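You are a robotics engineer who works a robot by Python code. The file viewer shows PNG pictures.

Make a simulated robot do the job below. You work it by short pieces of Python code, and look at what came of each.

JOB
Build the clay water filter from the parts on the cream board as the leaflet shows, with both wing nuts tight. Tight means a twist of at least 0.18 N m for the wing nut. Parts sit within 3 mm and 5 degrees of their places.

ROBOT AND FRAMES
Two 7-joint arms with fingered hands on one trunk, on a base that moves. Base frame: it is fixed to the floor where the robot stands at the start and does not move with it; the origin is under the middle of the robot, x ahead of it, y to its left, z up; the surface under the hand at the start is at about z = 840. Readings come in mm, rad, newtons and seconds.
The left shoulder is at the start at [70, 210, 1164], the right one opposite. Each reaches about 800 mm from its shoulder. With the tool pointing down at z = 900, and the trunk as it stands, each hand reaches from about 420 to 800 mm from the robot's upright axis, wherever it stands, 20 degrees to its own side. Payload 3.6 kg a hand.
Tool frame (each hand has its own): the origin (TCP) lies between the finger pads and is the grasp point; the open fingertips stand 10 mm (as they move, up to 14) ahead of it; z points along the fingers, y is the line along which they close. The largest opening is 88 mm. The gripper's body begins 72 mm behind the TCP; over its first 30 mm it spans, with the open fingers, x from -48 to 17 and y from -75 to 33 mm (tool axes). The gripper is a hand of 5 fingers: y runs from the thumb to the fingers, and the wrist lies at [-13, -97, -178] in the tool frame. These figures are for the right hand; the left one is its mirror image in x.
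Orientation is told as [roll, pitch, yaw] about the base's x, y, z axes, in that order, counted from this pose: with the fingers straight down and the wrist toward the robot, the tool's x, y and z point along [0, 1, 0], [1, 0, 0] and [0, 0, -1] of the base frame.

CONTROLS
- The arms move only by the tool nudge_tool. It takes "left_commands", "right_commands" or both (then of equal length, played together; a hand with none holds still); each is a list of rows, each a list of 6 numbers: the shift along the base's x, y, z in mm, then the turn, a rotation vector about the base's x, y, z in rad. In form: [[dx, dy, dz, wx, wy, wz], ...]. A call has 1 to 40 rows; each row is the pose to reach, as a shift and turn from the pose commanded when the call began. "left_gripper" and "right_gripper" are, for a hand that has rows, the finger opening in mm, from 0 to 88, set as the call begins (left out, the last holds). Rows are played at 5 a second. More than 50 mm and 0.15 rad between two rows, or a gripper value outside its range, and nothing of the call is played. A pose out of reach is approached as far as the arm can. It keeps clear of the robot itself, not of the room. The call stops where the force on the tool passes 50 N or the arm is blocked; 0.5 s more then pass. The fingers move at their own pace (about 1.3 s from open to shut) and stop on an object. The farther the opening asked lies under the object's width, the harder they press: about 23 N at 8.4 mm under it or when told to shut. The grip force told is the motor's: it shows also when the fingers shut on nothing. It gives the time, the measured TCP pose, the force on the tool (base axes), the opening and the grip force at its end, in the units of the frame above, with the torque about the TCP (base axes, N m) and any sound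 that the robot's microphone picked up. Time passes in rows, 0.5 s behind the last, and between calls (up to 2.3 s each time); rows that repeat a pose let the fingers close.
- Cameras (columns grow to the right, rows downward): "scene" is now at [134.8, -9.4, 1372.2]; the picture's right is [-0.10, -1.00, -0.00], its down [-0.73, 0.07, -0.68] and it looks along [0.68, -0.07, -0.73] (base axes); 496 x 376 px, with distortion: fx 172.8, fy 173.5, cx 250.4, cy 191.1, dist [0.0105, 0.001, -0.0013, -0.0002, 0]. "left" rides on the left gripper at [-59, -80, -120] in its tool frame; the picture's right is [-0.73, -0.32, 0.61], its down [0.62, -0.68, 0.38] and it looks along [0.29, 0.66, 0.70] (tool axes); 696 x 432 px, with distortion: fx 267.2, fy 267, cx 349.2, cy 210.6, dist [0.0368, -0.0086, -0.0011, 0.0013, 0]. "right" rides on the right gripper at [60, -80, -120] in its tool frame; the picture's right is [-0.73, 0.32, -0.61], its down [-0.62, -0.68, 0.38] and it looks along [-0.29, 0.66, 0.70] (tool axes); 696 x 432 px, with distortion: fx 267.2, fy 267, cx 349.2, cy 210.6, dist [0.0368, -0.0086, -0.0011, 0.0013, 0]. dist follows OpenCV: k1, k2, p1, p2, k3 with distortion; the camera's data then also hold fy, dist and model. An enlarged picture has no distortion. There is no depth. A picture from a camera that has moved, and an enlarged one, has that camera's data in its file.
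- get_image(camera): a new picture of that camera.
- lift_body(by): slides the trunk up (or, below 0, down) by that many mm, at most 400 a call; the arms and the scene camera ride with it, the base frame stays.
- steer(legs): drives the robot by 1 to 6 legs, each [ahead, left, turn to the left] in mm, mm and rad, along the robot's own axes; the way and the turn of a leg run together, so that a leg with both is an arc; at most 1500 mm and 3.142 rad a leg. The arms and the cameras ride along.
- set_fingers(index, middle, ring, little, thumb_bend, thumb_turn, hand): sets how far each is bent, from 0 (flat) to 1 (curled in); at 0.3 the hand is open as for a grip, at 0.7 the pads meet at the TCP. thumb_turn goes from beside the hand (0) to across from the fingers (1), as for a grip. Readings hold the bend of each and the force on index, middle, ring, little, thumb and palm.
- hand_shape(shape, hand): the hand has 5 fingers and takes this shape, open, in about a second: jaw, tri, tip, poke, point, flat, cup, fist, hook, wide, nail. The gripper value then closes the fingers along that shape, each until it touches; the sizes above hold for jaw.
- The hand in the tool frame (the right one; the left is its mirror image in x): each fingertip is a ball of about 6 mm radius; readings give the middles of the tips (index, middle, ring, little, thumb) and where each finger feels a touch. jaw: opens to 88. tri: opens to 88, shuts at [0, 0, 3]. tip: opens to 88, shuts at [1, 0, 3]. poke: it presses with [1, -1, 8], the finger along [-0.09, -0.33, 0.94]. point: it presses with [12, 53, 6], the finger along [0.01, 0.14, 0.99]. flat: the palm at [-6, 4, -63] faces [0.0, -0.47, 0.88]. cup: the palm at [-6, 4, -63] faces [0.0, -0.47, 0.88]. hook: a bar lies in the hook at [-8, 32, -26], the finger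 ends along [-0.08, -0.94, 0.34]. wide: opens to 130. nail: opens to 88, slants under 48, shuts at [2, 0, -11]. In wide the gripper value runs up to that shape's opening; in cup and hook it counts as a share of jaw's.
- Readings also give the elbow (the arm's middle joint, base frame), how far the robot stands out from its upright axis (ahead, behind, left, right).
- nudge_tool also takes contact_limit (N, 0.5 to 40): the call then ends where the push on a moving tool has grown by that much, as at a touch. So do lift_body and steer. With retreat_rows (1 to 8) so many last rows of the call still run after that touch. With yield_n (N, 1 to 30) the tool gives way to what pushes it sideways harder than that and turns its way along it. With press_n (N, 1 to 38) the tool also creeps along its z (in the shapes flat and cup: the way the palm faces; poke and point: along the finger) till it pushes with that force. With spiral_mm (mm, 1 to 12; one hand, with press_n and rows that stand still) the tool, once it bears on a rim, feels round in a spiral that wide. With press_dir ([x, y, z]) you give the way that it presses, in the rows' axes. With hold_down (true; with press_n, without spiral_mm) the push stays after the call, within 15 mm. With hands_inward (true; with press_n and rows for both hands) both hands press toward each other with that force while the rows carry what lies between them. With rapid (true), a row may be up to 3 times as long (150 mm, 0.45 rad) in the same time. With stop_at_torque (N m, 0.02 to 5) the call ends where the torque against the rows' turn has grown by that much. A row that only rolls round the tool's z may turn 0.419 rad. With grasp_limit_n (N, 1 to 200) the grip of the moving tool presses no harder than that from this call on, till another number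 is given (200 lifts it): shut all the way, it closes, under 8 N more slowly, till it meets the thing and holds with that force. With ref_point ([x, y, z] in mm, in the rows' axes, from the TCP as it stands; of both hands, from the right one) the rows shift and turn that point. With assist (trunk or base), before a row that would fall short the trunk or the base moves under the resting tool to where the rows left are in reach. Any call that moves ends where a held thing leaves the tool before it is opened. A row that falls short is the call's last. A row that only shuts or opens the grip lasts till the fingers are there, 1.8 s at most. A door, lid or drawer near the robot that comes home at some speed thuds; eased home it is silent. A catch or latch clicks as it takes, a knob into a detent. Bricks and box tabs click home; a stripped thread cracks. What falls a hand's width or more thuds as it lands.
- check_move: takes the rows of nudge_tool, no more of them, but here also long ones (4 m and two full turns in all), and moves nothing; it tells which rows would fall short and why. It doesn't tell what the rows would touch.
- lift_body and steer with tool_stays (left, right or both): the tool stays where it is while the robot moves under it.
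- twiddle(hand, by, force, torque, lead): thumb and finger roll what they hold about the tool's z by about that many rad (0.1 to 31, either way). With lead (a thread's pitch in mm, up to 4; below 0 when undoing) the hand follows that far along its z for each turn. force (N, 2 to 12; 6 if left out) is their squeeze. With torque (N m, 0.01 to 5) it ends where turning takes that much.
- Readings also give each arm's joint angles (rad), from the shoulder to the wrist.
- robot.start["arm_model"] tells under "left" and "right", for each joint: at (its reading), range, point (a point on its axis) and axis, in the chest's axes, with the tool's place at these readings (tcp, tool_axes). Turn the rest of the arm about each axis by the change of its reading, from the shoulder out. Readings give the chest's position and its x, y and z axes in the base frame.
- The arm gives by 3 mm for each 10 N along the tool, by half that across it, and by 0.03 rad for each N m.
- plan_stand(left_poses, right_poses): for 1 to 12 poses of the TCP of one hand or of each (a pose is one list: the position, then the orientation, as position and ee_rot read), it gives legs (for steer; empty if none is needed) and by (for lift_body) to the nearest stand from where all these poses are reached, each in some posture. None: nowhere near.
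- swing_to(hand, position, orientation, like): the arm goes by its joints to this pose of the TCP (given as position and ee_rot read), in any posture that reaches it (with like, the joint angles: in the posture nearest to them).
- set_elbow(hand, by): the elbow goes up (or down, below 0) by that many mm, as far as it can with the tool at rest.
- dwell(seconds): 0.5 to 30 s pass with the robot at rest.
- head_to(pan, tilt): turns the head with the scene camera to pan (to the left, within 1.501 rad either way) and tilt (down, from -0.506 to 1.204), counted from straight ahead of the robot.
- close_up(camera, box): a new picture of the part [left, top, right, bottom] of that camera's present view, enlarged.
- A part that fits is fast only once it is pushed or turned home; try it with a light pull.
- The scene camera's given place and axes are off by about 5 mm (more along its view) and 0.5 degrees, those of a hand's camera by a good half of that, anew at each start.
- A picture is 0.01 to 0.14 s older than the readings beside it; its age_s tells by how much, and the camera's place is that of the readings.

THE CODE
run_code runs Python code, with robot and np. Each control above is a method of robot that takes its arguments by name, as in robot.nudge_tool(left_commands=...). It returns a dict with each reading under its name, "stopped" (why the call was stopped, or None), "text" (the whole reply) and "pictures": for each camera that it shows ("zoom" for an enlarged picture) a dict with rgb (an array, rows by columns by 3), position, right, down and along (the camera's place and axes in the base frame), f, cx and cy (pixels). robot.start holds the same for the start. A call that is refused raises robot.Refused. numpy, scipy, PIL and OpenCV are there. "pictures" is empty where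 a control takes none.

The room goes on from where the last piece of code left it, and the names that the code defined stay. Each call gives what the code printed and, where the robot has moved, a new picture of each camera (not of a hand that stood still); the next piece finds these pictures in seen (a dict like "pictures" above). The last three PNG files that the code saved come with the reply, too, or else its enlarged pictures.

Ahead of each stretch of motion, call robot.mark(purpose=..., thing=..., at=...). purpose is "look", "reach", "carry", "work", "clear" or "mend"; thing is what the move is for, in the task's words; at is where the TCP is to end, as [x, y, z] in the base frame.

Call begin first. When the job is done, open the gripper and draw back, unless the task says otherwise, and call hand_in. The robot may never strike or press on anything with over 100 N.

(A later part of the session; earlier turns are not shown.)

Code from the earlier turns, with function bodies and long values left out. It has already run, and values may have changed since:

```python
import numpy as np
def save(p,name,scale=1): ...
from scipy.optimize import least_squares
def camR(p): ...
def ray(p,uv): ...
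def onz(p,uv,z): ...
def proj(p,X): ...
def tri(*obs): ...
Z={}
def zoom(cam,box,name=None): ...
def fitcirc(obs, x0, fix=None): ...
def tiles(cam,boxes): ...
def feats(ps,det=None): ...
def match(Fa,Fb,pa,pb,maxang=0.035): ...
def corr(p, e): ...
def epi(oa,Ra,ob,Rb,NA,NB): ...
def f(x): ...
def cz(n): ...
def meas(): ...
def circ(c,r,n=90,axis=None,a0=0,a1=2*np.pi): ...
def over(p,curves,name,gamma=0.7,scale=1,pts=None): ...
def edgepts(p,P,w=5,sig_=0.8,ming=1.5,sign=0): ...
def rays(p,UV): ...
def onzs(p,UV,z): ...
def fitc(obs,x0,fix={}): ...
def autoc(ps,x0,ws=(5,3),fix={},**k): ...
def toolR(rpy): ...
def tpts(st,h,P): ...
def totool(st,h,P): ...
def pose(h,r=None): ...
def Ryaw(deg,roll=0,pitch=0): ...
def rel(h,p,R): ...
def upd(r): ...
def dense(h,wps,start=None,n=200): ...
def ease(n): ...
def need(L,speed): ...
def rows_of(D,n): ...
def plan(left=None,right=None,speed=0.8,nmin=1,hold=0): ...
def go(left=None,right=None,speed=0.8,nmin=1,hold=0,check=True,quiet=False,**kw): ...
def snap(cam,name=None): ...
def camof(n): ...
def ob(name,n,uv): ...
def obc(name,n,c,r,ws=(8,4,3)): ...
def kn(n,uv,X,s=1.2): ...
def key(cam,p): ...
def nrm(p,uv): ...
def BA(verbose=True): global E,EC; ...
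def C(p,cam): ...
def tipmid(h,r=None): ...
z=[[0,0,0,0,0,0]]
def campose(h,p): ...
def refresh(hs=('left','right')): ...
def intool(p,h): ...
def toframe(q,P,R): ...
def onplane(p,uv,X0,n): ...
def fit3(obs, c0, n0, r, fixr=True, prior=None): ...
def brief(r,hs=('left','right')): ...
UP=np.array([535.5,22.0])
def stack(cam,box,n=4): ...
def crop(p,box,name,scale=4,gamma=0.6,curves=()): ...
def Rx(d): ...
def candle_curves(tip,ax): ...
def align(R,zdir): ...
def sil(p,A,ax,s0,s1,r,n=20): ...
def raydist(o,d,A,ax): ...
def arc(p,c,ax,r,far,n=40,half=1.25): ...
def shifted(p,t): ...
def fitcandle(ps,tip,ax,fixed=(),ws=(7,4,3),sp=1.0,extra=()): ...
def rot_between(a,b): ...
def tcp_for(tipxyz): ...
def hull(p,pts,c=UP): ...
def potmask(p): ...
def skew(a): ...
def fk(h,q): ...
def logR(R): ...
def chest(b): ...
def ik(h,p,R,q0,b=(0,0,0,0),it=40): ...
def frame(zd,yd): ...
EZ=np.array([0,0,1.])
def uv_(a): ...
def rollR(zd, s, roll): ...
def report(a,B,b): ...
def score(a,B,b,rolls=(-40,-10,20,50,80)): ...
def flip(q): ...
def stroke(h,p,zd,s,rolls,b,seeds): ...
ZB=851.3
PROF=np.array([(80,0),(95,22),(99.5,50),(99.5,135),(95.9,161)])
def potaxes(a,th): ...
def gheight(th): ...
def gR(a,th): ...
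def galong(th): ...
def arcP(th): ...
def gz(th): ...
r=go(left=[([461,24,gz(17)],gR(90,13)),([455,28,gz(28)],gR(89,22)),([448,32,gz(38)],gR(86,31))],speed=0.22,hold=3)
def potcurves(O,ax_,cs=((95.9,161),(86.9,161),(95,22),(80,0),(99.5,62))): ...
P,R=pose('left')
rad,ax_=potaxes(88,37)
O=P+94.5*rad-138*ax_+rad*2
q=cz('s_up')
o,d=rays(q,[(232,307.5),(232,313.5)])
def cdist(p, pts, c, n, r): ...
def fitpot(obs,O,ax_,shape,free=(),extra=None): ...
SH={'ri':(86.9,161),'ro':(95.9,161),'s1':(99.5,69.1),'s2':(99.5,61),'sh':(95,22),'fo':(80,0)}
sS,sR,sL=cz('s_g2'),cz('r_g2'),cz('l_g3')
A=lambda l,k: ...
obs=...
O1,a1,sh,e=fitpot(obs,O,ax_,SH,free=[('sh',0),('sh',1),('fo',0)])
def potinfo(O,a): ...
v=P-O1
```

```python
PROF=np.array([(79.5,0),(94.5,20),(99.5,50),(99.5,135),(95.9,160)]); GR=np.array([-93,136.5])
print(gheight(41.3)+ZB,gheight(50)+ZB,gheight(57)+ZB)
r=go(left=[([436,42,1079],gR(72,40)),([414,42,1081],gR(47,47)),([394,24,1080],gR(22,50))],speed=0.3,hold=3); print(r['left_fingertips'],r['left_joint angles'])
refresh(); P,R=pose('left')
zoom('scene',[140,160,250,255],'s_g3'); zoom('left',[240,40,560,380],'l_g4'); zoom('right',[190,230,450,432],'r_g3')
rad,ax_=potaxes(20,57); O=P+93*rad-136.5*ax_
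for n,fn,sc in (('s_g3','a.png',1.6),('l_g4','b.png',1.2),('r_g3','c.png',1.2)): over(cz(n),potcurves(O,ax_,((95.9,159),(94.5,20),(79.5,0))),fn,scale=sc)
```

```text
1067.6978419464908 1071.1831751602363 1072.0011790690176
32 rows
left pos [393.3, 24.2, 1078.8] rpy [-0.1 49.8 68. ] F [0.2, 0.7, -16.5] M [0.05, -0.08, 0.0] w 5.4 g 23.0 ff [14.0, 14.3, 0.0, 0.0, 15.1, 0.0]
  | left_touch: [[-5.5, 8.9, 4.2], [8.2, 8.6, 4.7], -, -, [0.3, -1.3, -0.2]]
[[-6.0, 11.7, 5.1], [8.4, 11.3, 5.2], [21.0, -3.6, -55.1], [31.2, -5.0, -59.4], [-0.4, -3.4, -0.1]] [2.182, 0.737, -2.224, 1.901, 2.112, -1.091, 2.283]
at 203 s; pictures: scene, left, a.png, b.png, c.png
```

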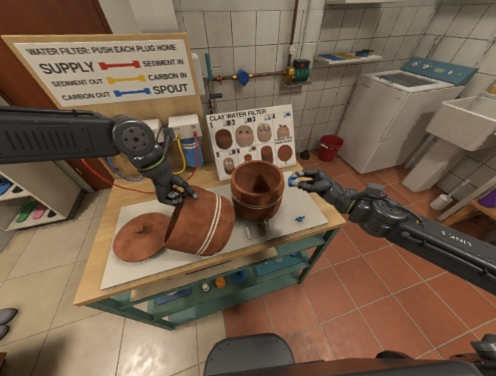

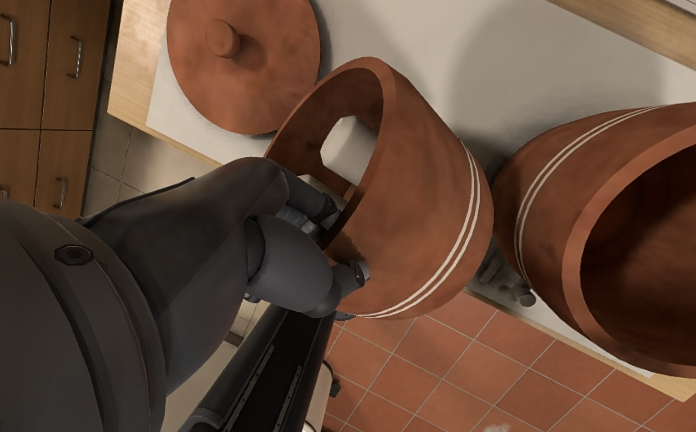

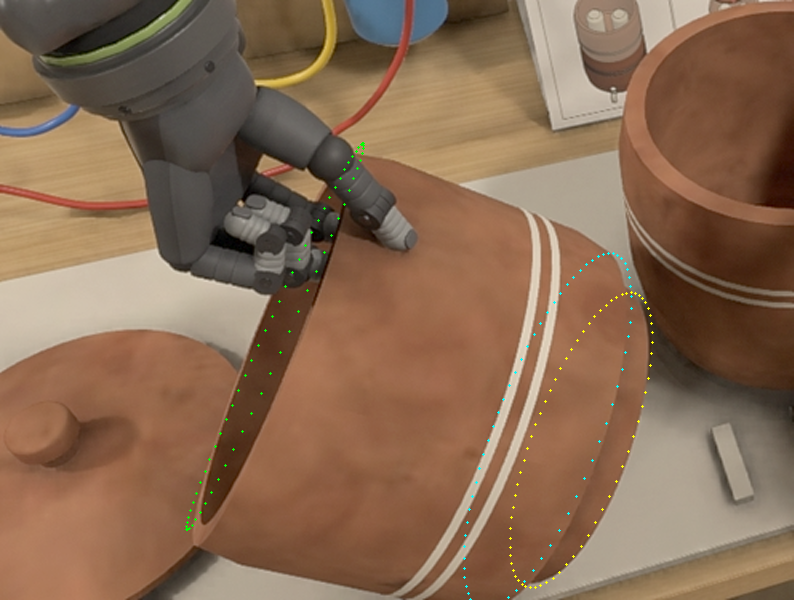

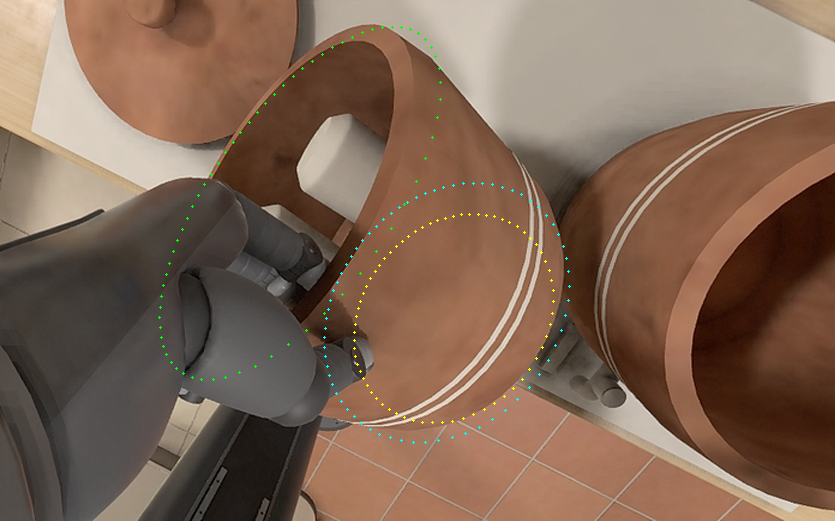

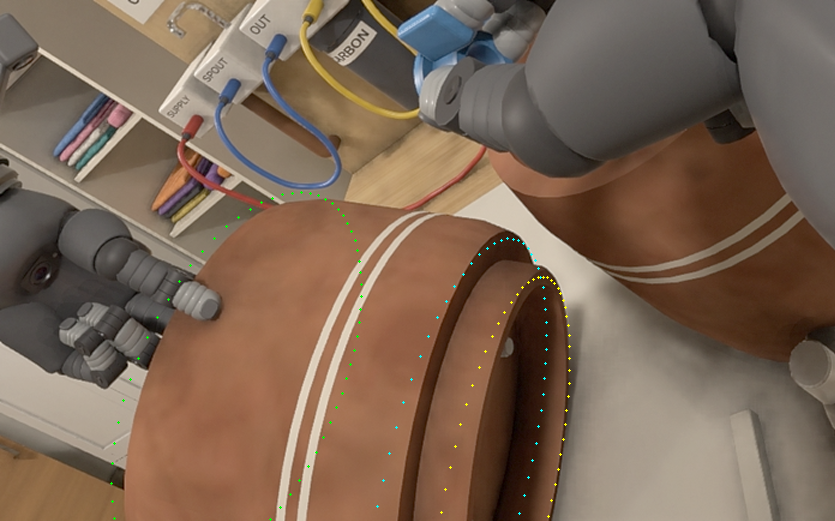

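```python
SH={'ri':(86.9,160),'ro':(95.9,160),'s1':(99.5,68.5),'s2':(99.5,60.5),'sh':(94.5,20),'fo':(79.5,0)}
sS,sR,sL=cz('s_g3'),cz('r_g3'),cz('l_g4')
obs=[(sS,'s1',A([(530,212),(534,270),(515,380),(470,490),(400,593)],1.6)),(sS,'s2',A([(545,216),(553,280),(533,395),(490,500),(420,597)],1.6)),(sS,'sh',A([(632,300),(615,420),(570,520)],1.6)),(sS,'fo',A([(650,340),(630,440),(580,540)],1.6)),
(sR,'s1',A([(415,214),(360,265),(310,370),(285,480)],1.2)),(sR,'s2',A([(432,214),(378,275),(332,380),(305,490)],1.2)),(sR,'sh',A([(503,231),(460,265),(420,370),(401,500)],1.2)),(sR,'fo',A([(570,350),(565,450)],1.2)),(sR,'ro',A([(126,450),(160,335),(235,225)],1.2)),
(sL,'ri',A([(360,41),(388,65),(393,130),(370,200),(335,260),(290,85),(250,125)],1.2))]
O1,a1,sh,e=fitpot(obs,O,ax_,SH,free=[('sh',1),('s1',1),('s2',1),('fo',1)]); print(O1,a1,sh,e)
potinfo(O1,a1); v=P-O1; print('grip h',v@a1,'r',np.linalg.norm(v-(v@a1)*a1),'pot axis in tool',R.T@a1,'O in tool',R.T@(O1-P))
dn=-(EZ-a1*a1[2]); dn/=np.linalg.norm(dn); print('shoulder low',O1+20*a1+94.5*dn,'foot low',O1+79.5*dn,'TCP',P)
for n,fn,sc in (('s_g3','a.png',1.6),('r_g3','c.png',1.2)): over(cz(n),potcurves(O1,a1,[sh[k] for k in ('ro','sh','fo','s1')]),fn,scale=sc)
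```

```text
[380.218 -34.671 921.694] [0.223 0.81  0.542] {'ri': [86.9, 160], 'ro': [95.9, 160], 's1': [99.5, np.float64(70.36814340462415)], 's2': [99.5, np.float64(60.30605054194353)], 'sh': [94.5, np.float64(20.526100222899903)], 'fo': [79.5, np.float64(1.1291414177014423)]} 0.54
tilt 57.2 a 15.4 low 853.1 O [380.218 -34.671 921.694]
grip h 138.63001216696944 r 98.90980526119759 pot axis in tool [ 0.099  0.125 -0.987] O in tool [-10.238  80.735 149.594]
shoulder low [398.26   30.898 853.097] foot low [391.644   6.854 854.87 ] TCP [ 394.22   26.78 1079.9 ]
at 203 s; pictures: a.png, c.png
```

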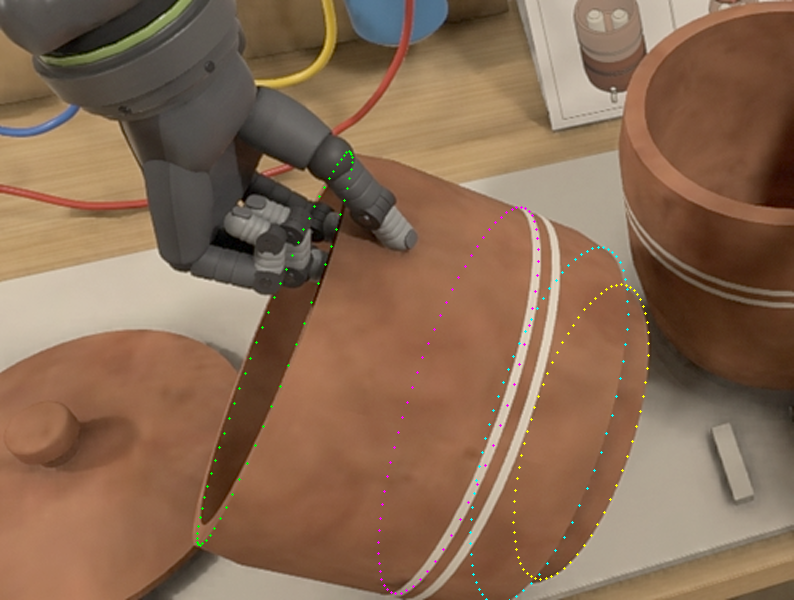

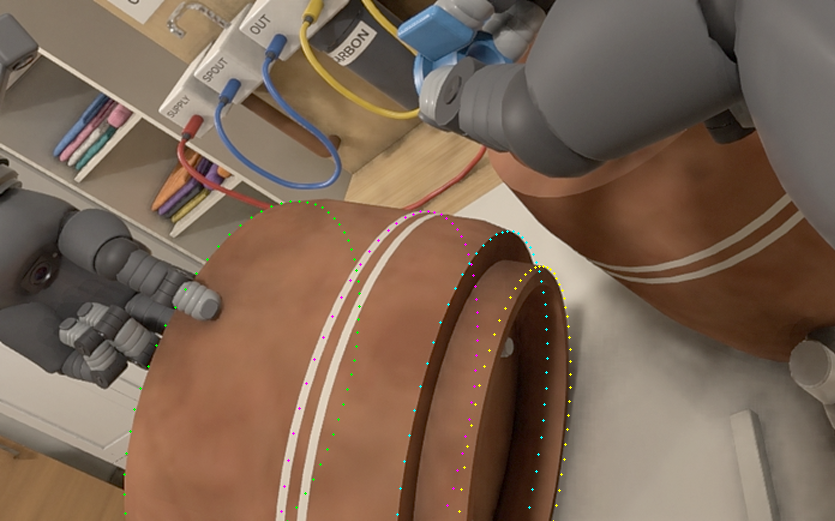

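```python
LO=np.array([487.8,-190.3])
def clearlo(O,a):
    X=np.vstack([circ(O+h*a,r_,120,a) for r_,h in PROF]); X=X[X[:,2]<1025]; return (np.linalg.norm(X[:,:2]-LO,axis=1)-100.5).min()
sh_=np.array([-3,-12,0.]); print(clearlo(O1,a1),clearlo(O1+sh_,a1))
GR=np.array([-97.5,138.6]); u,s=uv_(18.5)
def galong(th):
    t=np.radians(th)
    if th<=80.5: return -((94.5-GR[0])*np.cos(t)-(GR[1]-20)*np.sin(t))
    return 30.4-((99.5-GR[0])*np.cos(t)-(GR[1]-50)*np.sin(t))
Pg=P+sh_; Pg[2]=0
r=go(left=[(P+sh_+[0,0,1.5],gR(25,50))],speed=0.12)
w=[(Pg+(galong(th)-galong(57))*u+[0,0,ZB+gheight(th)-d_],gR(25,th-7)) for th,d_ in ((57.5,1),(65,1.5),(73,1.5),(80,1.5))]
print([q[0].round(1) for q in w])
r=go(left=w,speed=0.16,hold=3); print(r['left_fingertips'],r['left_joint angles'])
refresh(); P,R=pose('left')
zoom('scene',[130,160,250,260],'s_g4'); zoom('left',[240,20,560,360],'l_g5'); zoom('right',[170,250,420,432],'r_g4')
rad,ax_=potaxes(18.5,80); O=P+97*rad-138.6*ax_
for n,fn,sc in (('s_g4','a.png',1.6),('l_g5','b.png',1.2),('r_g4','c.png',1.2)): over(cz(n),potcurves(O,ax_,((95.9,160),(94.5,20),(79.5,0))),fn,scale=sc)
```

```text
24.99917235159799 15.37564896163839
5 rows
left pos [390.5, 12.9, 1078.9] rpy [ 0.3 50.1 65.5] F [-0.3, 0.4, -16.7] M [0.07, -0.03, 0.02] w 5.5 g 23.1 ff [15.3, 14.4, 0.0, 0.0, 14.4, 0.0]
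  | left_touch: [[-5.6, 9.6, 4.3], [8.0, 9.3, 4.7], -, -, [-0.5, 0.3, -0.5]]
[array([ 391.8,   16.6, 1076. ]), array([ 401.2,   44.6, 1073.9]), array([ 411. ,   73.9, 1068.1]), array([ 419.3,   98.8, 1059.5])]
23 rows
left pos [420.7, 99.4, 1062.0] rpy [-0.1 72.9 65.1] F [-0.1, -0.1, -8.3] M [0.04, -0.07, 0.05] w 5.6 g 22.7 ff [13.1, 13.3, 0.0, 0.1, 18.5, 0.1]
  | left_touch: [[-6.0, 8.9, 4.4], [7.6, 9.0, 4.6], -, -, [0.2, -0.6, -0.2]]
[[-6.2, 11.3, 4.4], [8.4, 11.3, 5.2], [21.0, -3.6, -55.1], [31.2, -5.0, -59.4], [-0.4, -3.4, -0.1]] [1.939, 1.042, -2.126, 1.693, 2.372, -1.159, 1.707]
at 209 s; pictures: scene, left, a.png, b.png, c.png
```

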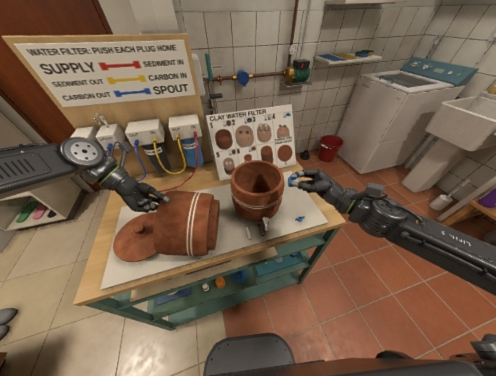

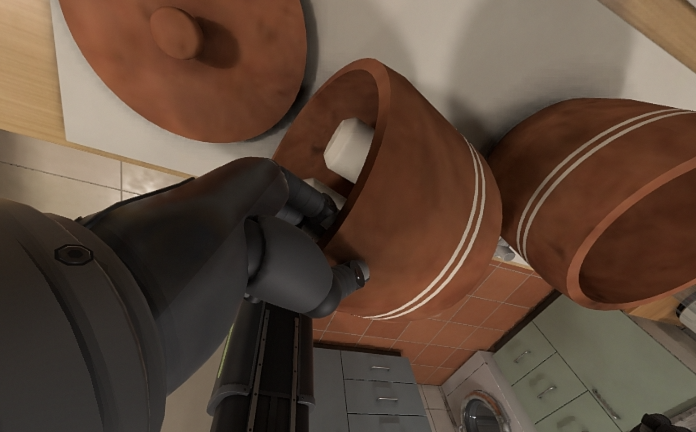

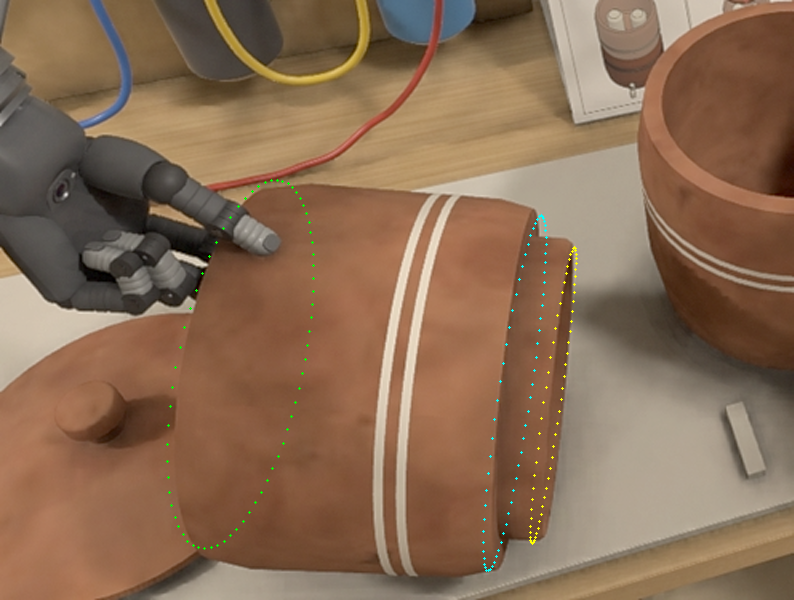

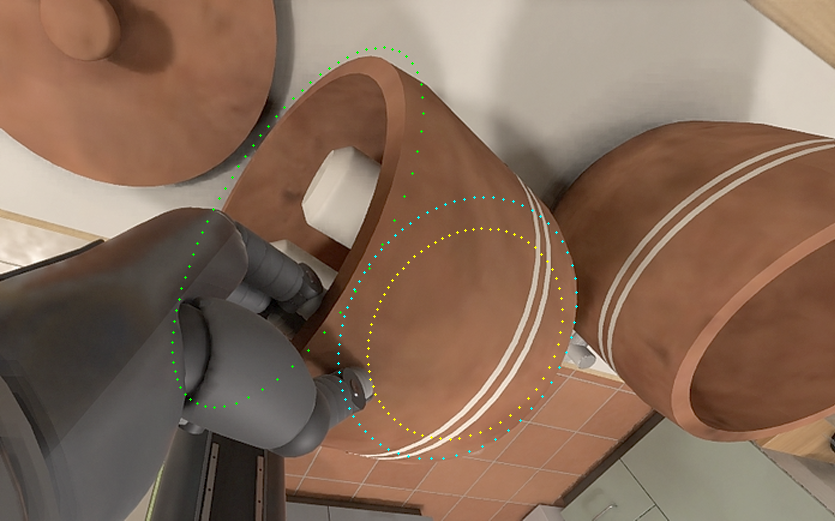

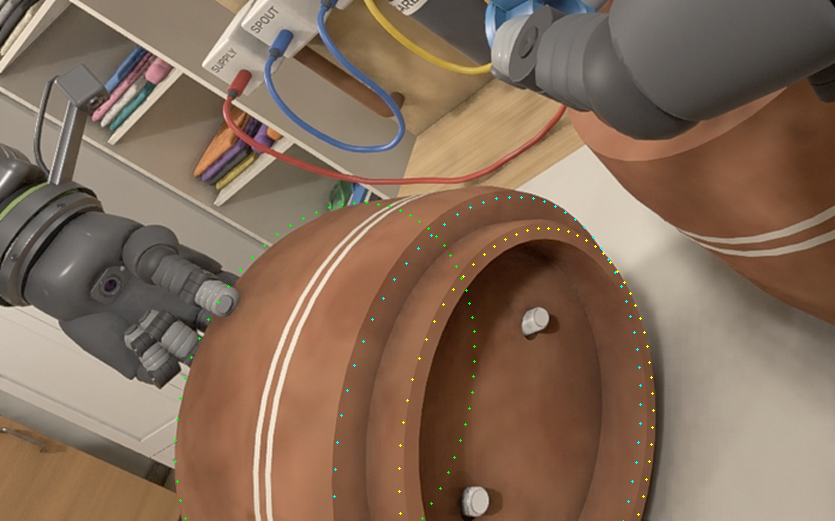

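```python
u,s=uv_(18)
w=[(P+(galong(th)-galong(80))*u+[0,0,gheight(th)-gheight(80)-d_],gR(24,th-7+e_)) for th,d_,e_ in ((85,0.7,0.5),(89.5,2.0,1.5))]
r=go(left=w,speed=0.13,hold=3); print(r['left_fingertips'])
```

```text
16 rows
left pos [430.2, 132.4, 1047.7] rpy [ 0.1 83.8 66.3] F [-0.4, 0.3, -6.6] M [0.09, 0.14, -0.05] w 4.0 g 23.3 ff [20.7, 11.1, 0.1, 0.1, 22.2, 0.1]
  | left_touch: [[-14.1, 7.8, 4.2], [6.4, 7.3, 3.5], -, -, [-4.0, -2.8, 0.8]]
[[-13.4, 10.3, 3.0], [6.2, 10.1, 4.6], [21.0, -3.6, -55.1], [31.2, -5.0, -59.4], [-4.0, -5.6, 0.5]]
at 213 s; pictures: scene, left
```

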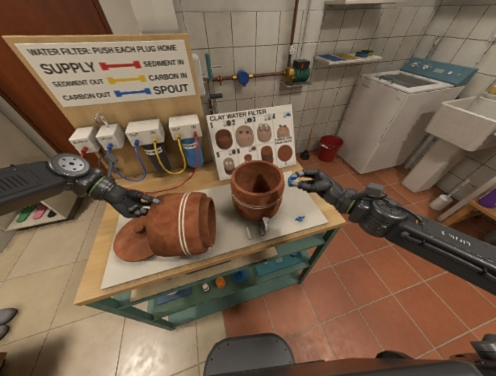

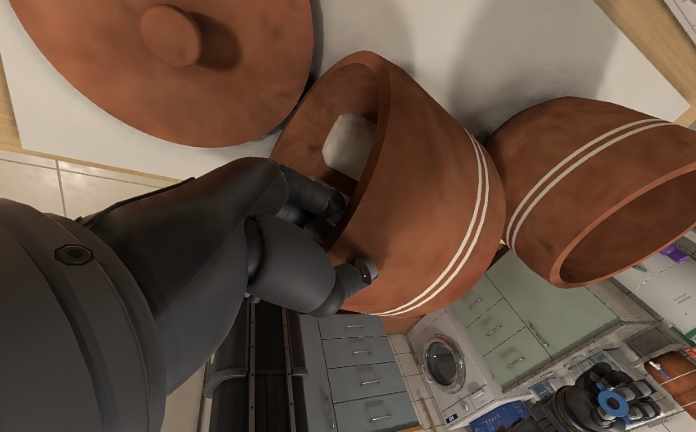

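```python
refresh(); P,R=pose('left')
zoom('scene',[130,165,240,265],'s_g5'); zoom('left',[230,20,550,360],'l_g6'); zoom('right',[170,260,400,432],'r_g5')
rad,ax_=potaxes(17,89); O=P+97*rad-138.6*ax_
for n,fn,sc in (('s_g5','a.png',1.6),('l_g6','b.png',1.2),('r_g5','c.png',1.2)): over(cz(n),potcurves(O,ax_,((95.9,160),(94.5,20),(79.5,0))),fn,scale=sc)
zoom('left',[560,360,676,432],'l_nut'); print(O)
```

```text
[391.278   4.435 946.816]
at 213 s; pictures: a.png, b.png, c.png
```

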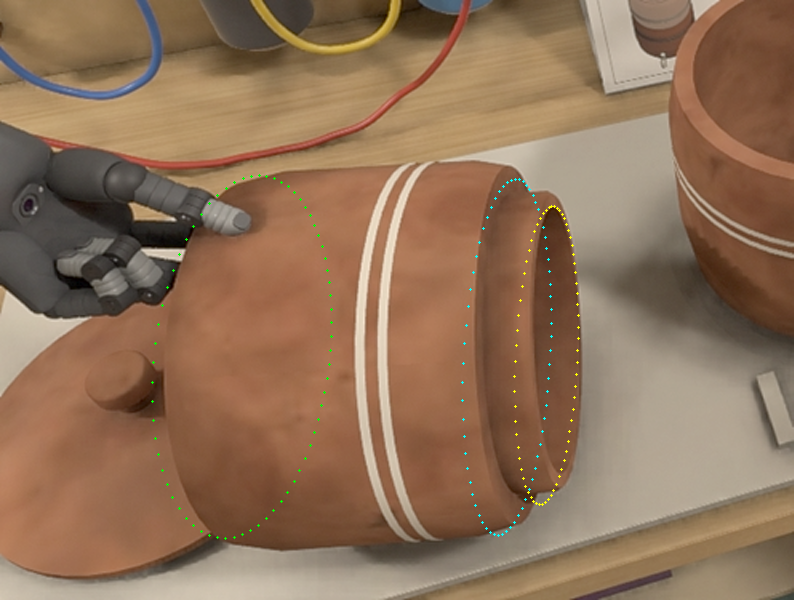

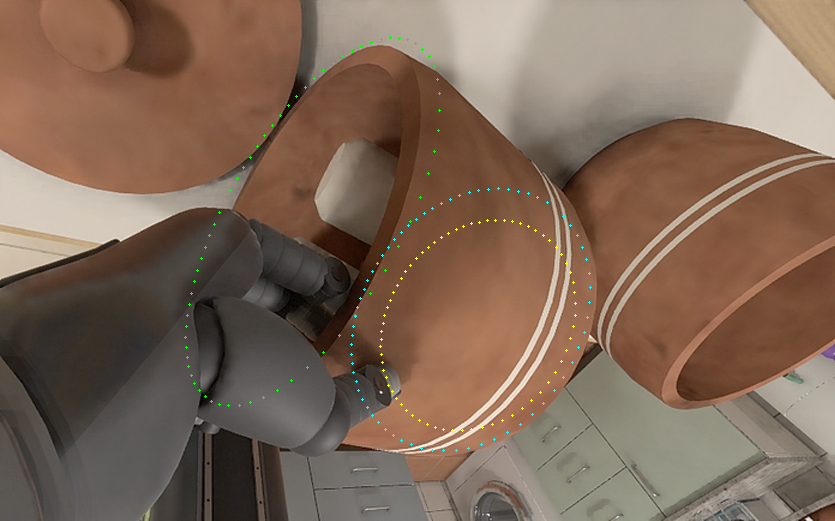

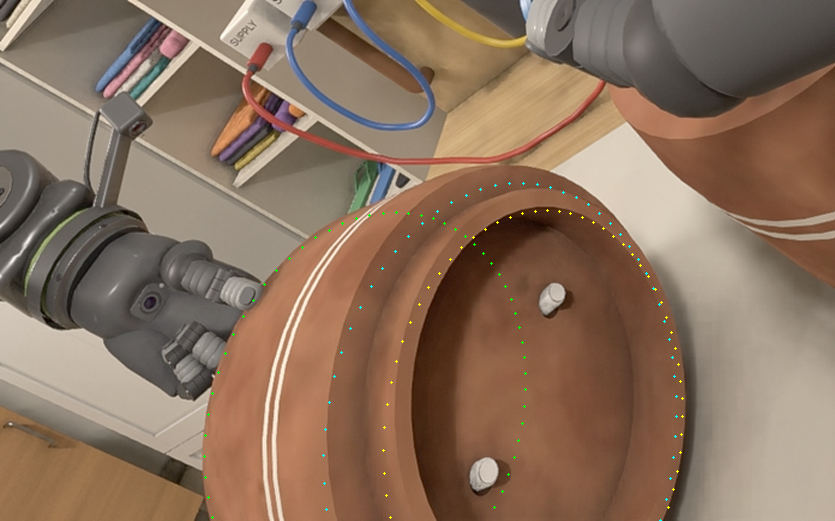

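```python
SH={'ri':(86.9,160),'ro':(95.9,160),'s1':(99.5,69.5),'s2':(99.5,60.5),'sh':(94.5,20.3),'fo':(79.5,0.5),'fi':(71,0)}
sS,sR,sL=cz('s_g5'),cz('r_g5'),cz('l_g6')
obs=[(sS,'s1',A([(405,167),(375,225),(360,340),(370,460),(410,538)],1.6)),(sS,'s2',A([(427,164),(397,225),(382,340),(392,460),(432,538)],1.6)),(sS,'sh',A([(495,180),(478,260),(476,360),(490,480)],1.6)),(sS,'fo',A([(580,300),(580,400),(568,470)],1.6)),(sS,'ro',A([(165,370),(175,450),(200,520),(178,270)],1.6)),(sS,'fi',A([(540,240),(533,340),(540,440)],1.6)),
(sR,'s1',A([(370,210),(310,265),(270,380),(270,490)],1.2)),(sR,'sh',A([(500,166),(420,188),(355,280),(328,420),(335,510)],1.2)),(sR,'fo',A([(685,400),(672,490),(660,280)],1.2)),(sR,'fi',A([(530,207),(470,235),(425,320),(412,420),(425,505)],1.2)),
(sL,'ri',A([(372,63),(398,90),(401,150),(380,225),(350,295),(320,92),(262,165)],1.2))]
O1,a1,sh,e=fitpot(obs,O,ax_,SH,free=[('fi',0),('s1',1),('s2',1),('fo',1)]); print(O1,a1,sh,e)
potinfo(O1,a1); v=P-O1; print('grip h',v@a1,'r',np.linalg.norm(v-(v@a1)*a1),'lateral',(v-(v@a1)*a1)@np.cross(a1,EZ))
print('axis z at h',[(h,round((O1+h*a1)[2]-ZB,1)) for h in (20,50,80,110,135,160)], 'mouth to lid',(np.array([477.5,249])-(O1+160*a1)[:2])@a1[:2]-99)
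for n,fn,sc in (('s_g5','a.png',1.6),('r_g5','c.png',1.2)): over(cz(n),potcurves(O1,a1,[sh[k] for k in ('ro','sh','fo','fi','s1')])+[np.vstack(sil(cz(n),O1,a1,20,160,99.5,30))],fn,scale=sc)
```

```text
[396.899  -1.602 951.636] [ 0.221  0.975 -0.007] {'ri': [86.9, 160], 'ro': [95.9, 160], 's1': [99.5, np.float64(71.17879151272182)], 's2': [99.5, np.float64(61.23823159070221)], 'sh': [94.5, 20.3], 'fo': [79.5, np.float64(0.230618034605775)], 'fi': [np.float64(71.35191853206236), 0]} 0.8
tilt 90.4 a 12.8 low 851.2 O [396.899  -1.602 951.636]
grip h 140.51489830478033 r 95.59416804427455 lateral 3.31297088643244
axis z at h [(20, np.float64(100.2)), (50, np.float64(100.0)), (80, np.float64(99.8)), (110, np.float64(99.6)), (135, np.float64(99.4)), (160, np.float64(99.3))] mouth to lid 3.2152690025218646
at 213 s; pictures: a.png, c.png
```

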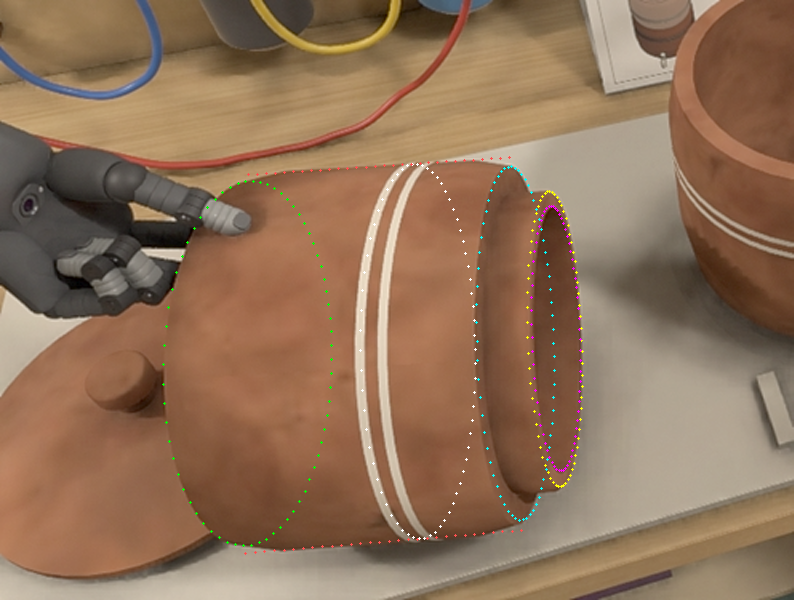

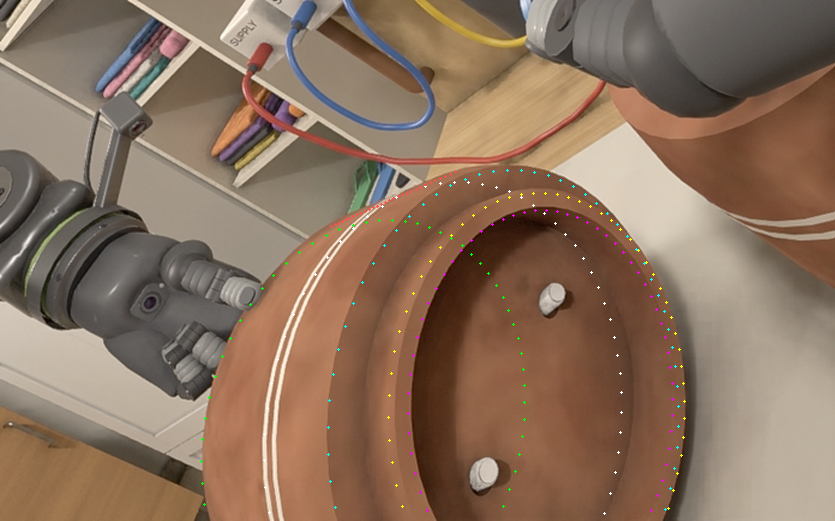

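```python
robot.mark(purpose='clear',thing='upper pot',at=[440,185,1040])
r=upd(robot.nudge_tool(left_commands=[[0,0,-1.5,0,0,0],[0,0,-3,0,0,0],[0,0,-3,0,0,0]])); brief(r,['left'])
r=upd(robot.nudge_tool(left_commands=z*4,left_gripper=24)); brief(r,['left'])
zoom('right',[170,260,400,432],'r_g6'); zoom('scene',[130,165,240,265],'s_g6')
for n,fn,sc in (('s_g6','a.png',1.6),('r_g6','c.png',1.2)): over(cz(n),potcurves(O1,a1,[sh[k] for k in ('ro','sh','fo','fi','s1')]),fn,scale=sc)
over(cz('l_nut'),[],'b.png')
```

```text
left pos [429.4, 132.7, 1047.7] rpy [-3.7 84.  62.8] F [1.6, 1.6, -0.7] M [-0.03, -0.07, 0.05] w 6.0 g 22.5 ff [19.7, 20.6, 0.0, 0.1, 22.8, 0.0]
  | left_touch: [[-0.2, 8.4, 4.4], [5.9, 8.4, 4.3], -, -, [-1.1, -2.6, -0.5]]
left pos [431.2, 130.4, 1048.9] rpy [-2.  83.9 64.3] F [-0.2, 0.1, 0.1] M [0.0, 0.0, 0.0] w 25.1 g 0.1 ff [0.1, 0.0, 0.0, 0.0, 0.1, 0.1]
at 217 s; pictures: scene, left, a.png, c.png, b.png
```

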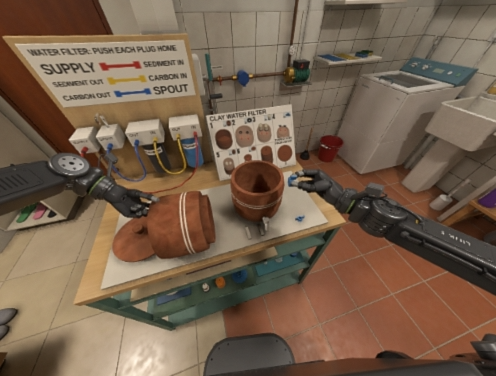

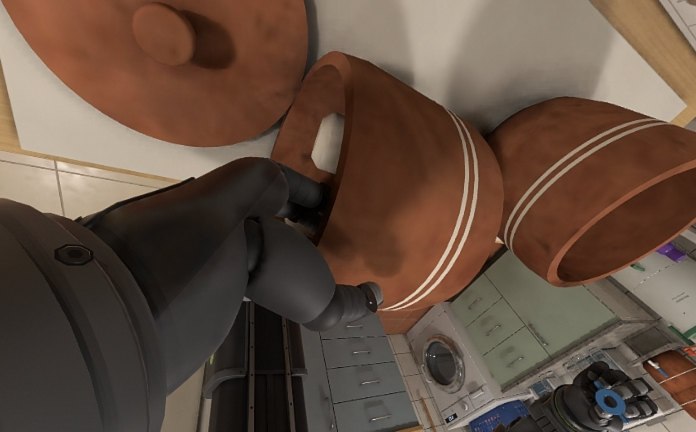

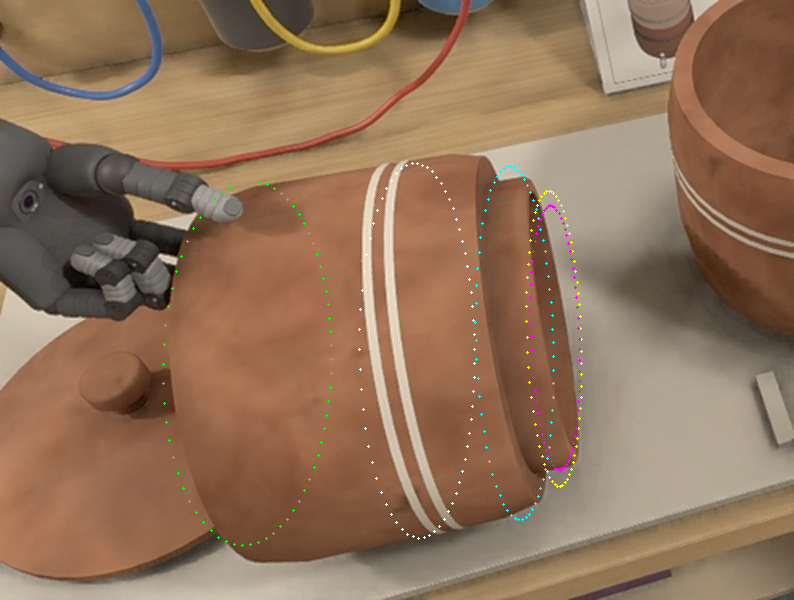

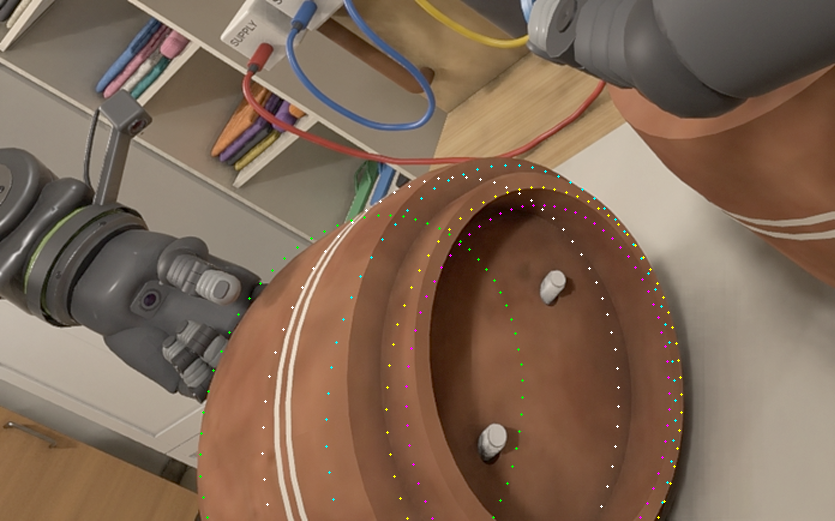

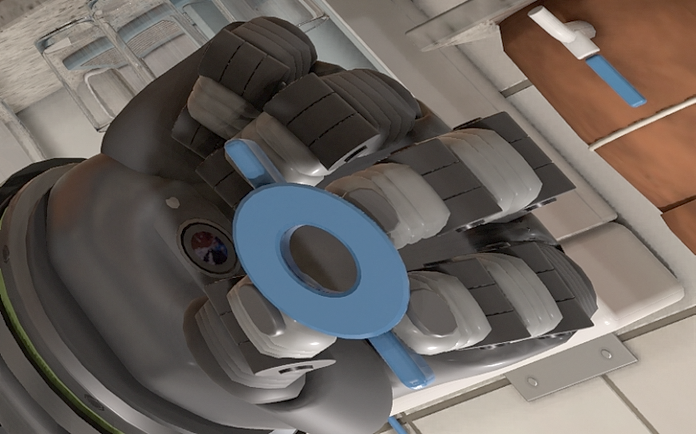

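```python
zoom('right',[170,260,400,432],'r_g7'); zoom('scene',[130,165,240,265],'s_g7'); zoom('left',[230,20,550,360],'l_g7')
print('change',np.abs(Z['r_g7']['rgb'].astype(float)-Z['r_g6']['rgb']).mean())
SH={'ri':(86.9,160),'ro':(95.9,160),'s1':(99.5,70.5),'s2':(99.5,61),'sh':(94.5,20.3),'fo':(79.5,0.3),'fi':(71.3,0)}
def autopot(ps,O,a,ws=(10,6,3),keys=('ri','ro','sh','fo','fi')):
    for w in ws:
        obs=[]
        for p in ps:
            o=p['position']; hh=(o-O)@a
            for k in keys:
                r_,h=SH[k]; c=O+h*a
                if k in ('ri',) and hh<165: continue
                if k in ('fi',) and hh>-5: continue
                full=(k in('ri','ro') and hh>165) or (k in('fo','fi') and hh<-5)
                if full: Pp=circ(c,r_,70,a)
                else: Pp=arc(p,c,a,r_,False,36,1.2)
                e_=edgepts(p,Pp,w,ming=1.2)
                if len(e_)>3: obs.append((p,k,e_))
        O,a,_,e=fitpot(obs,O,a,SH)
    return O,a,e
sS,sR,sL=cz('s_g7'),cz('r_g7'),cz('l_g7')
obs=[(sS,'s1',A([(382,167),(367,250),(372,360),(400,470),(435,530)],1.6)),(sS,'s2',A([(402,163),(388,250),(393,360),(420,470),(457,526)],1.6)),(sS,'sh',A([(478,170),(476,260),(490,380),(520,480)],1.6)),(sS,'fo',A([(555,240),(575,330),(580,420)],1.6)),(sS,'ro',A([(171,370),(190,460),(225,535),(174,280)],1.6)),
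(sR,'s1',A([(345,222),(300,290),(277,390),(284,500)],1.2)),(sR,'sh',A([(490,157),(420,185),(365,270),(347,400),(362,510)],1.2)),(sR,'fo',A([(682,400),(670,490),(655,280)],1.2)),(sR,'fi',A([(530,188),(470,220),(435,300),(433,400),(465,495)],1.2))]
O1,a1,sh,e=fitpot(obs,O1,a1,SH); print(O1,a1,e); potinfo(O1,a1)
O1,a1,e=autopot([sS,sR,sL],O1,a1,ws=(5,3)); print(O1,a1,e); potinfo(O1,a1)
for n,fn,sc in (('s_g7','a.png',1.6),('l_g7','b.png',1.2),('r_g7','c.png',1.2)): over(cz(n),potcurves(O1,a1,[SH[k] for k in ('ro','ri','sh','fo','fi')]),fn,scale=sc)
```

```text
change 1.8849592580821724
[409.643  -1.473 950.054] [ 0.107  0.994 -0.022] 0.75
tilt 91.3 a 6.1 low 847.6 O [409.643  -1.473 950.054]
[411.095  -0.993 949.657] [ 0.078  0.997 -0.009] 0.51
tilt 90.5 a 4.5 low 848.9 O [411.095  -0.993 949.657]
at 217 s; pictures: a.png, b.png, c.png
```

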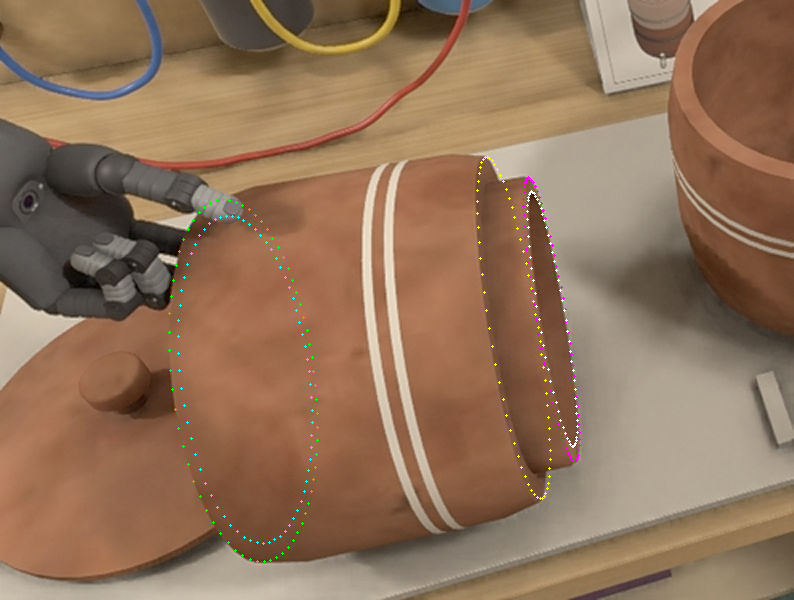

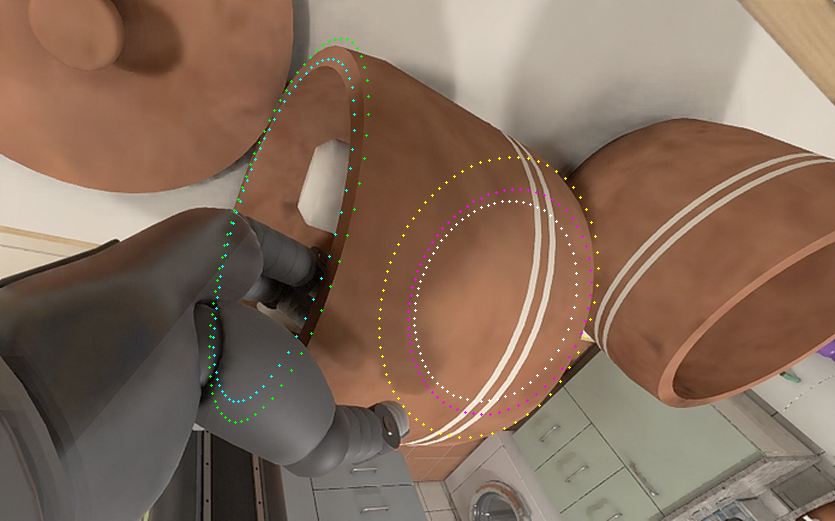

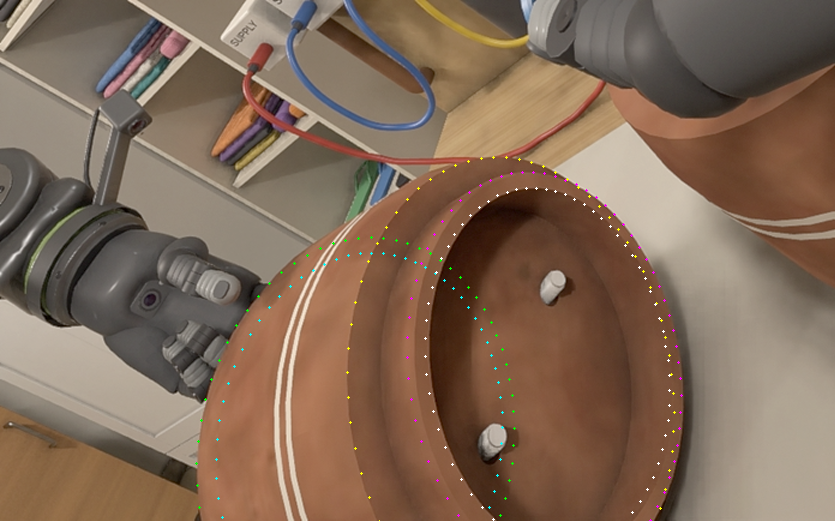

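```python
robot.mark(purpose='mend',thing='upper pot',at=[452,131,1045])
a0=5.0; u,s=uv_(a0); Pv=np.r_[(O1+48*a1)[:2],ZB]
def Gpos(a,lift):  # pivot on Pv by lift degrees
    u,s=uv_(a); t=np.radians(lift); return Pv+u*(92*np.cos(t)-194*np.sin(t))+EZ*(92*np.sin(t)+194*np.cos(t))
r=go(left=[(Gpos(a0,0),gR(a0,86))],speed=0.35)
r=upd(robot.nudge_tool(left_commands=z*1,left_gripper=0)); brief(r,['left'])
w=[(Gpos(a0,3)+[0,0,4.5],gR(a0,83)),(Gpos(15,3.5)+[0,0,4.5],gR(15,82.5)),(Gpos(24,3)+[0,0,4.5],gR(24,83)),(Gpos(24,0.3)+[0,0,1.5],gR(24,85.7))]
r=go(left=w,speed=0.18,hold=2); print(r['left_fingertips'])
zoom('right',[170,260,400,432],'r_g8'); zoom('scene',[130,165,240,265],'s_g8')
u,s=uv_(24)
for n,fn,sc in (('s_g8','a.png',1.6),('r_g8','c.png',1.2)): over(cz(n),potcurves(Pv-48*u+[0,0,99],u,[SH[k] for k in ('ro','sh','fo','fi')]),fn,scale=sc)
```

```text
9 rows
left pos [420.8, 138.2, 1042.3] rpy [ 1.1 85.9 85.9] F [0.2, -0.3, 0.6] M [0.0, 0.01, -0.01] w 25.1 g 0.0 ff [0.0, 0.0, 0.1, 0.0, 0.1, 0.1]
left pos [420.6, 138.0, 1042.3] rpy [ 1.  86.1 85.6] F [-0.8, -0.3, 0.4] M [0.02, -0.01, 0.0] w 1.0 g 23.3 ff [10.4, 12.2, 0.1, 0.0, 21.6, 0.0]
  | left_touch: [[-6.2, 3.6, 2.7], [6.5, 3.0, 3.8], -, -, [-0.1, -5.8, 2.9]]
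21 rows
left pos [450.7, 125.0, 1052.7] rpy [-4.5 85.8 61.5] F [-1.4, -7.8, 4.9] M [0.0, -0.06, 0.02] w 0.0 g 22.8 ff [8.5, 9.9, 0.1, 0.1, 23.5, 0.0]
  | left_touch: [[-6.3, 0.8, 2.9], [8.3, 0.0, 3.1], -, -, [-0.3, -7.9, 3.4]]
[[-6.9, 4.0, 3.0], [8.2, 3.7, 3.8], [20.9, -4.1, -54.5], [30.7, -3.9, -59.7], [0.4, -11.1, 3.0]]
at 226 s; pictures: scene, left, a.png, c.png
```

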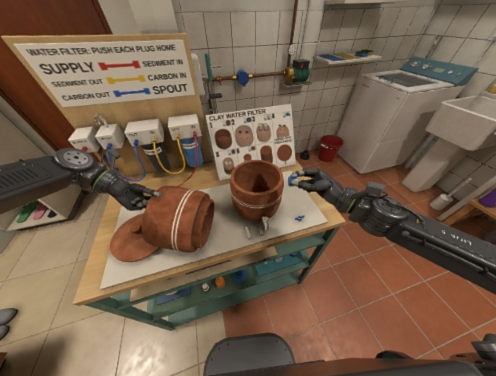

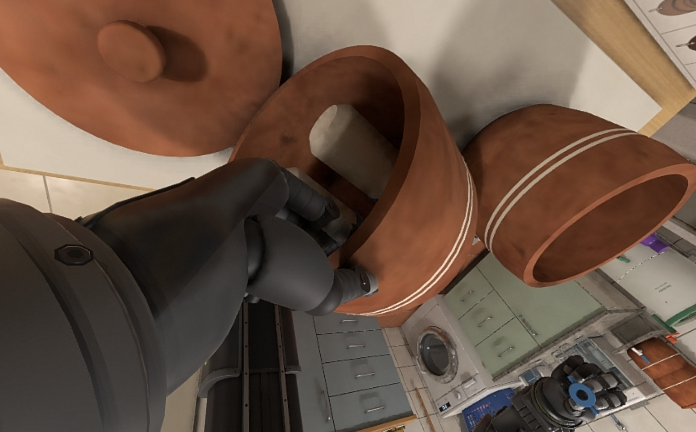

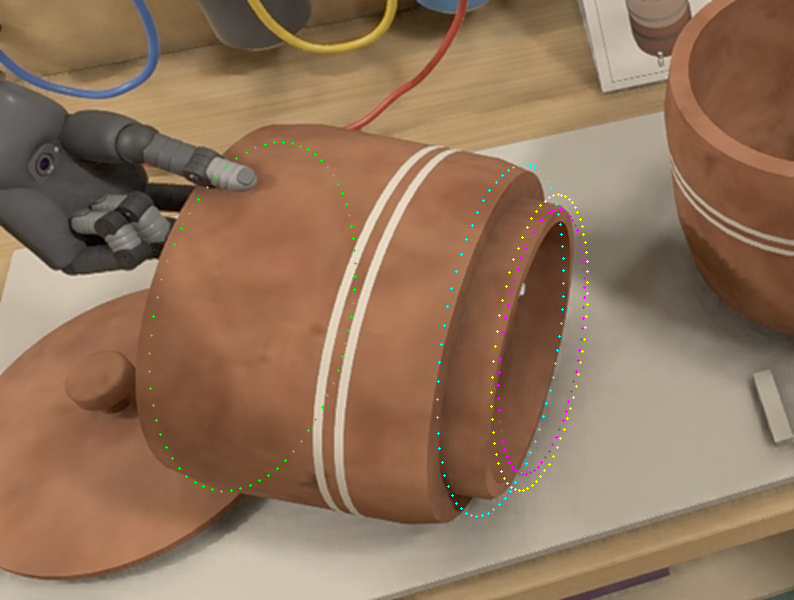

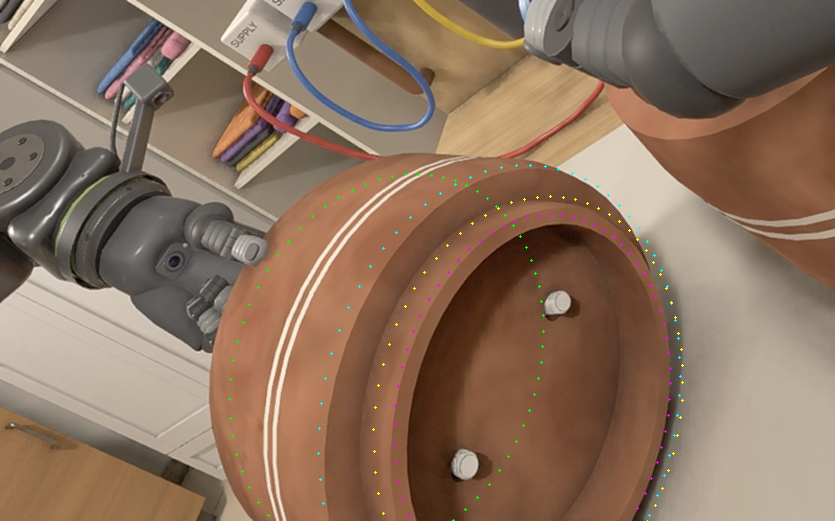

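```python
refresh(); P,R=pose('left'); zoom('left',[130,20,480,340],'l_g8')
sS,sR,sL=cz('s_g8'),cz('r_g8'),cz('l_g8')
obs=[(sS,'s1',A([(437,148),(385,200),(340,300),(318,420),(332,505)],1.6)),(sS,'s2',A([(452,152),(405,205),(360,305),(339,420),(352,510)],1.6)),(sS,'sh',A([(520,172),(475,240),(445,350),(440,460)],1.6)),(sS,'fo',A([(572,250),(560,350),(530,450)],1.6)),(sS,'ro',A([(138,400),(148,310),(175,230)],1.6)),(sS,'fi',A([(550,225),(520,290),(502,380),(502,450)],1.6)),
(sR,'s1',A([(450,157),(370,200),(305,290),(268,420),(272,510)],1.2)),(sR,'sh',A([(520,166),(440,200),(365,300),(328,420),(330,510)],1.2)),(sR,'fo',A([(668,400),(650,490),(655,300)],1.2)),(sR,'fi',A([(560,224),(490,255),(430,340),(408,440),(412,505)],1.2))]
O1,a1,sh,e=fitpot(obs,Pv-48*u+[0,0,99],u,SH); print(O1,a1,e); potinfo(O1,a1)
O1,a1,e=autopot([sS,sR,sL],O1,a1,ws=(5,3)); print(O1,a1,e); potinfo(O1,a1)
v=P-O1; print('grip h',v@a1,'r',np.linalg.norm(v-(v@a1)*a1),'lateral',(v-(v@a1)*a1)@np.cross(a1,EZ))
dn=-(EZ-a1*a1[2]); dn/=np.linalg.norm(dn); print([(h,(O1+h*a1+r_*dn).round(1)) for r_,h in PROF])
lf=C(robot.get_image(camera='left')['pictures']['left'],'left')
print('lid',fitc([(lf,[(273,0),(283,50),(278,90),(200,156),(140,152),(80,130),(30,97)])],[480,255,866,99],fix={2:865.7,3:98.9}))
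over(sL,potcurves(O1,a1,[SH[k] for k in ('ro','ri')]),'b.png',scale=1.3,gamma=0.5); over(sS,potcurves(O1,a1,[SH[k] for k in ('ro','sh','fo','fi')]),'a.png',scale=1.6)
```

```text
[396.439  10.082 943.983] [0.409 0.904 0.124] 1.1
tilt 82.9 a 24.4 low 851.4 O [396.439  10.082 943.983]
[397.001  10.455 943.828] [0.411 0.903 0.126] 0.73
tilt 82.8 a 24.5 low 851.4 O [397.001  10.455 943.828]
grip h 141.39651120014096 r 90.00328963799858 lateral -0.43585288199642735
[(np.float64(0.0), array([401.2,  19.6, 865. ])), (np.float64(20.0), array([410.2,  39.3, 852.6])), (np.float64(50.0), array([422.8,  67. , 851.4])), (np.float64(135.0), array([457.7, 143.7, 862.1])), (np.float64(160.0), array([467.8, 165.9, 868.8]))]
lid (array([476.368, 259.385, 865.7  ,  98.9  ]), 0.366254122630977, 7)
at 226 s; pictures: b.png, a.png
```

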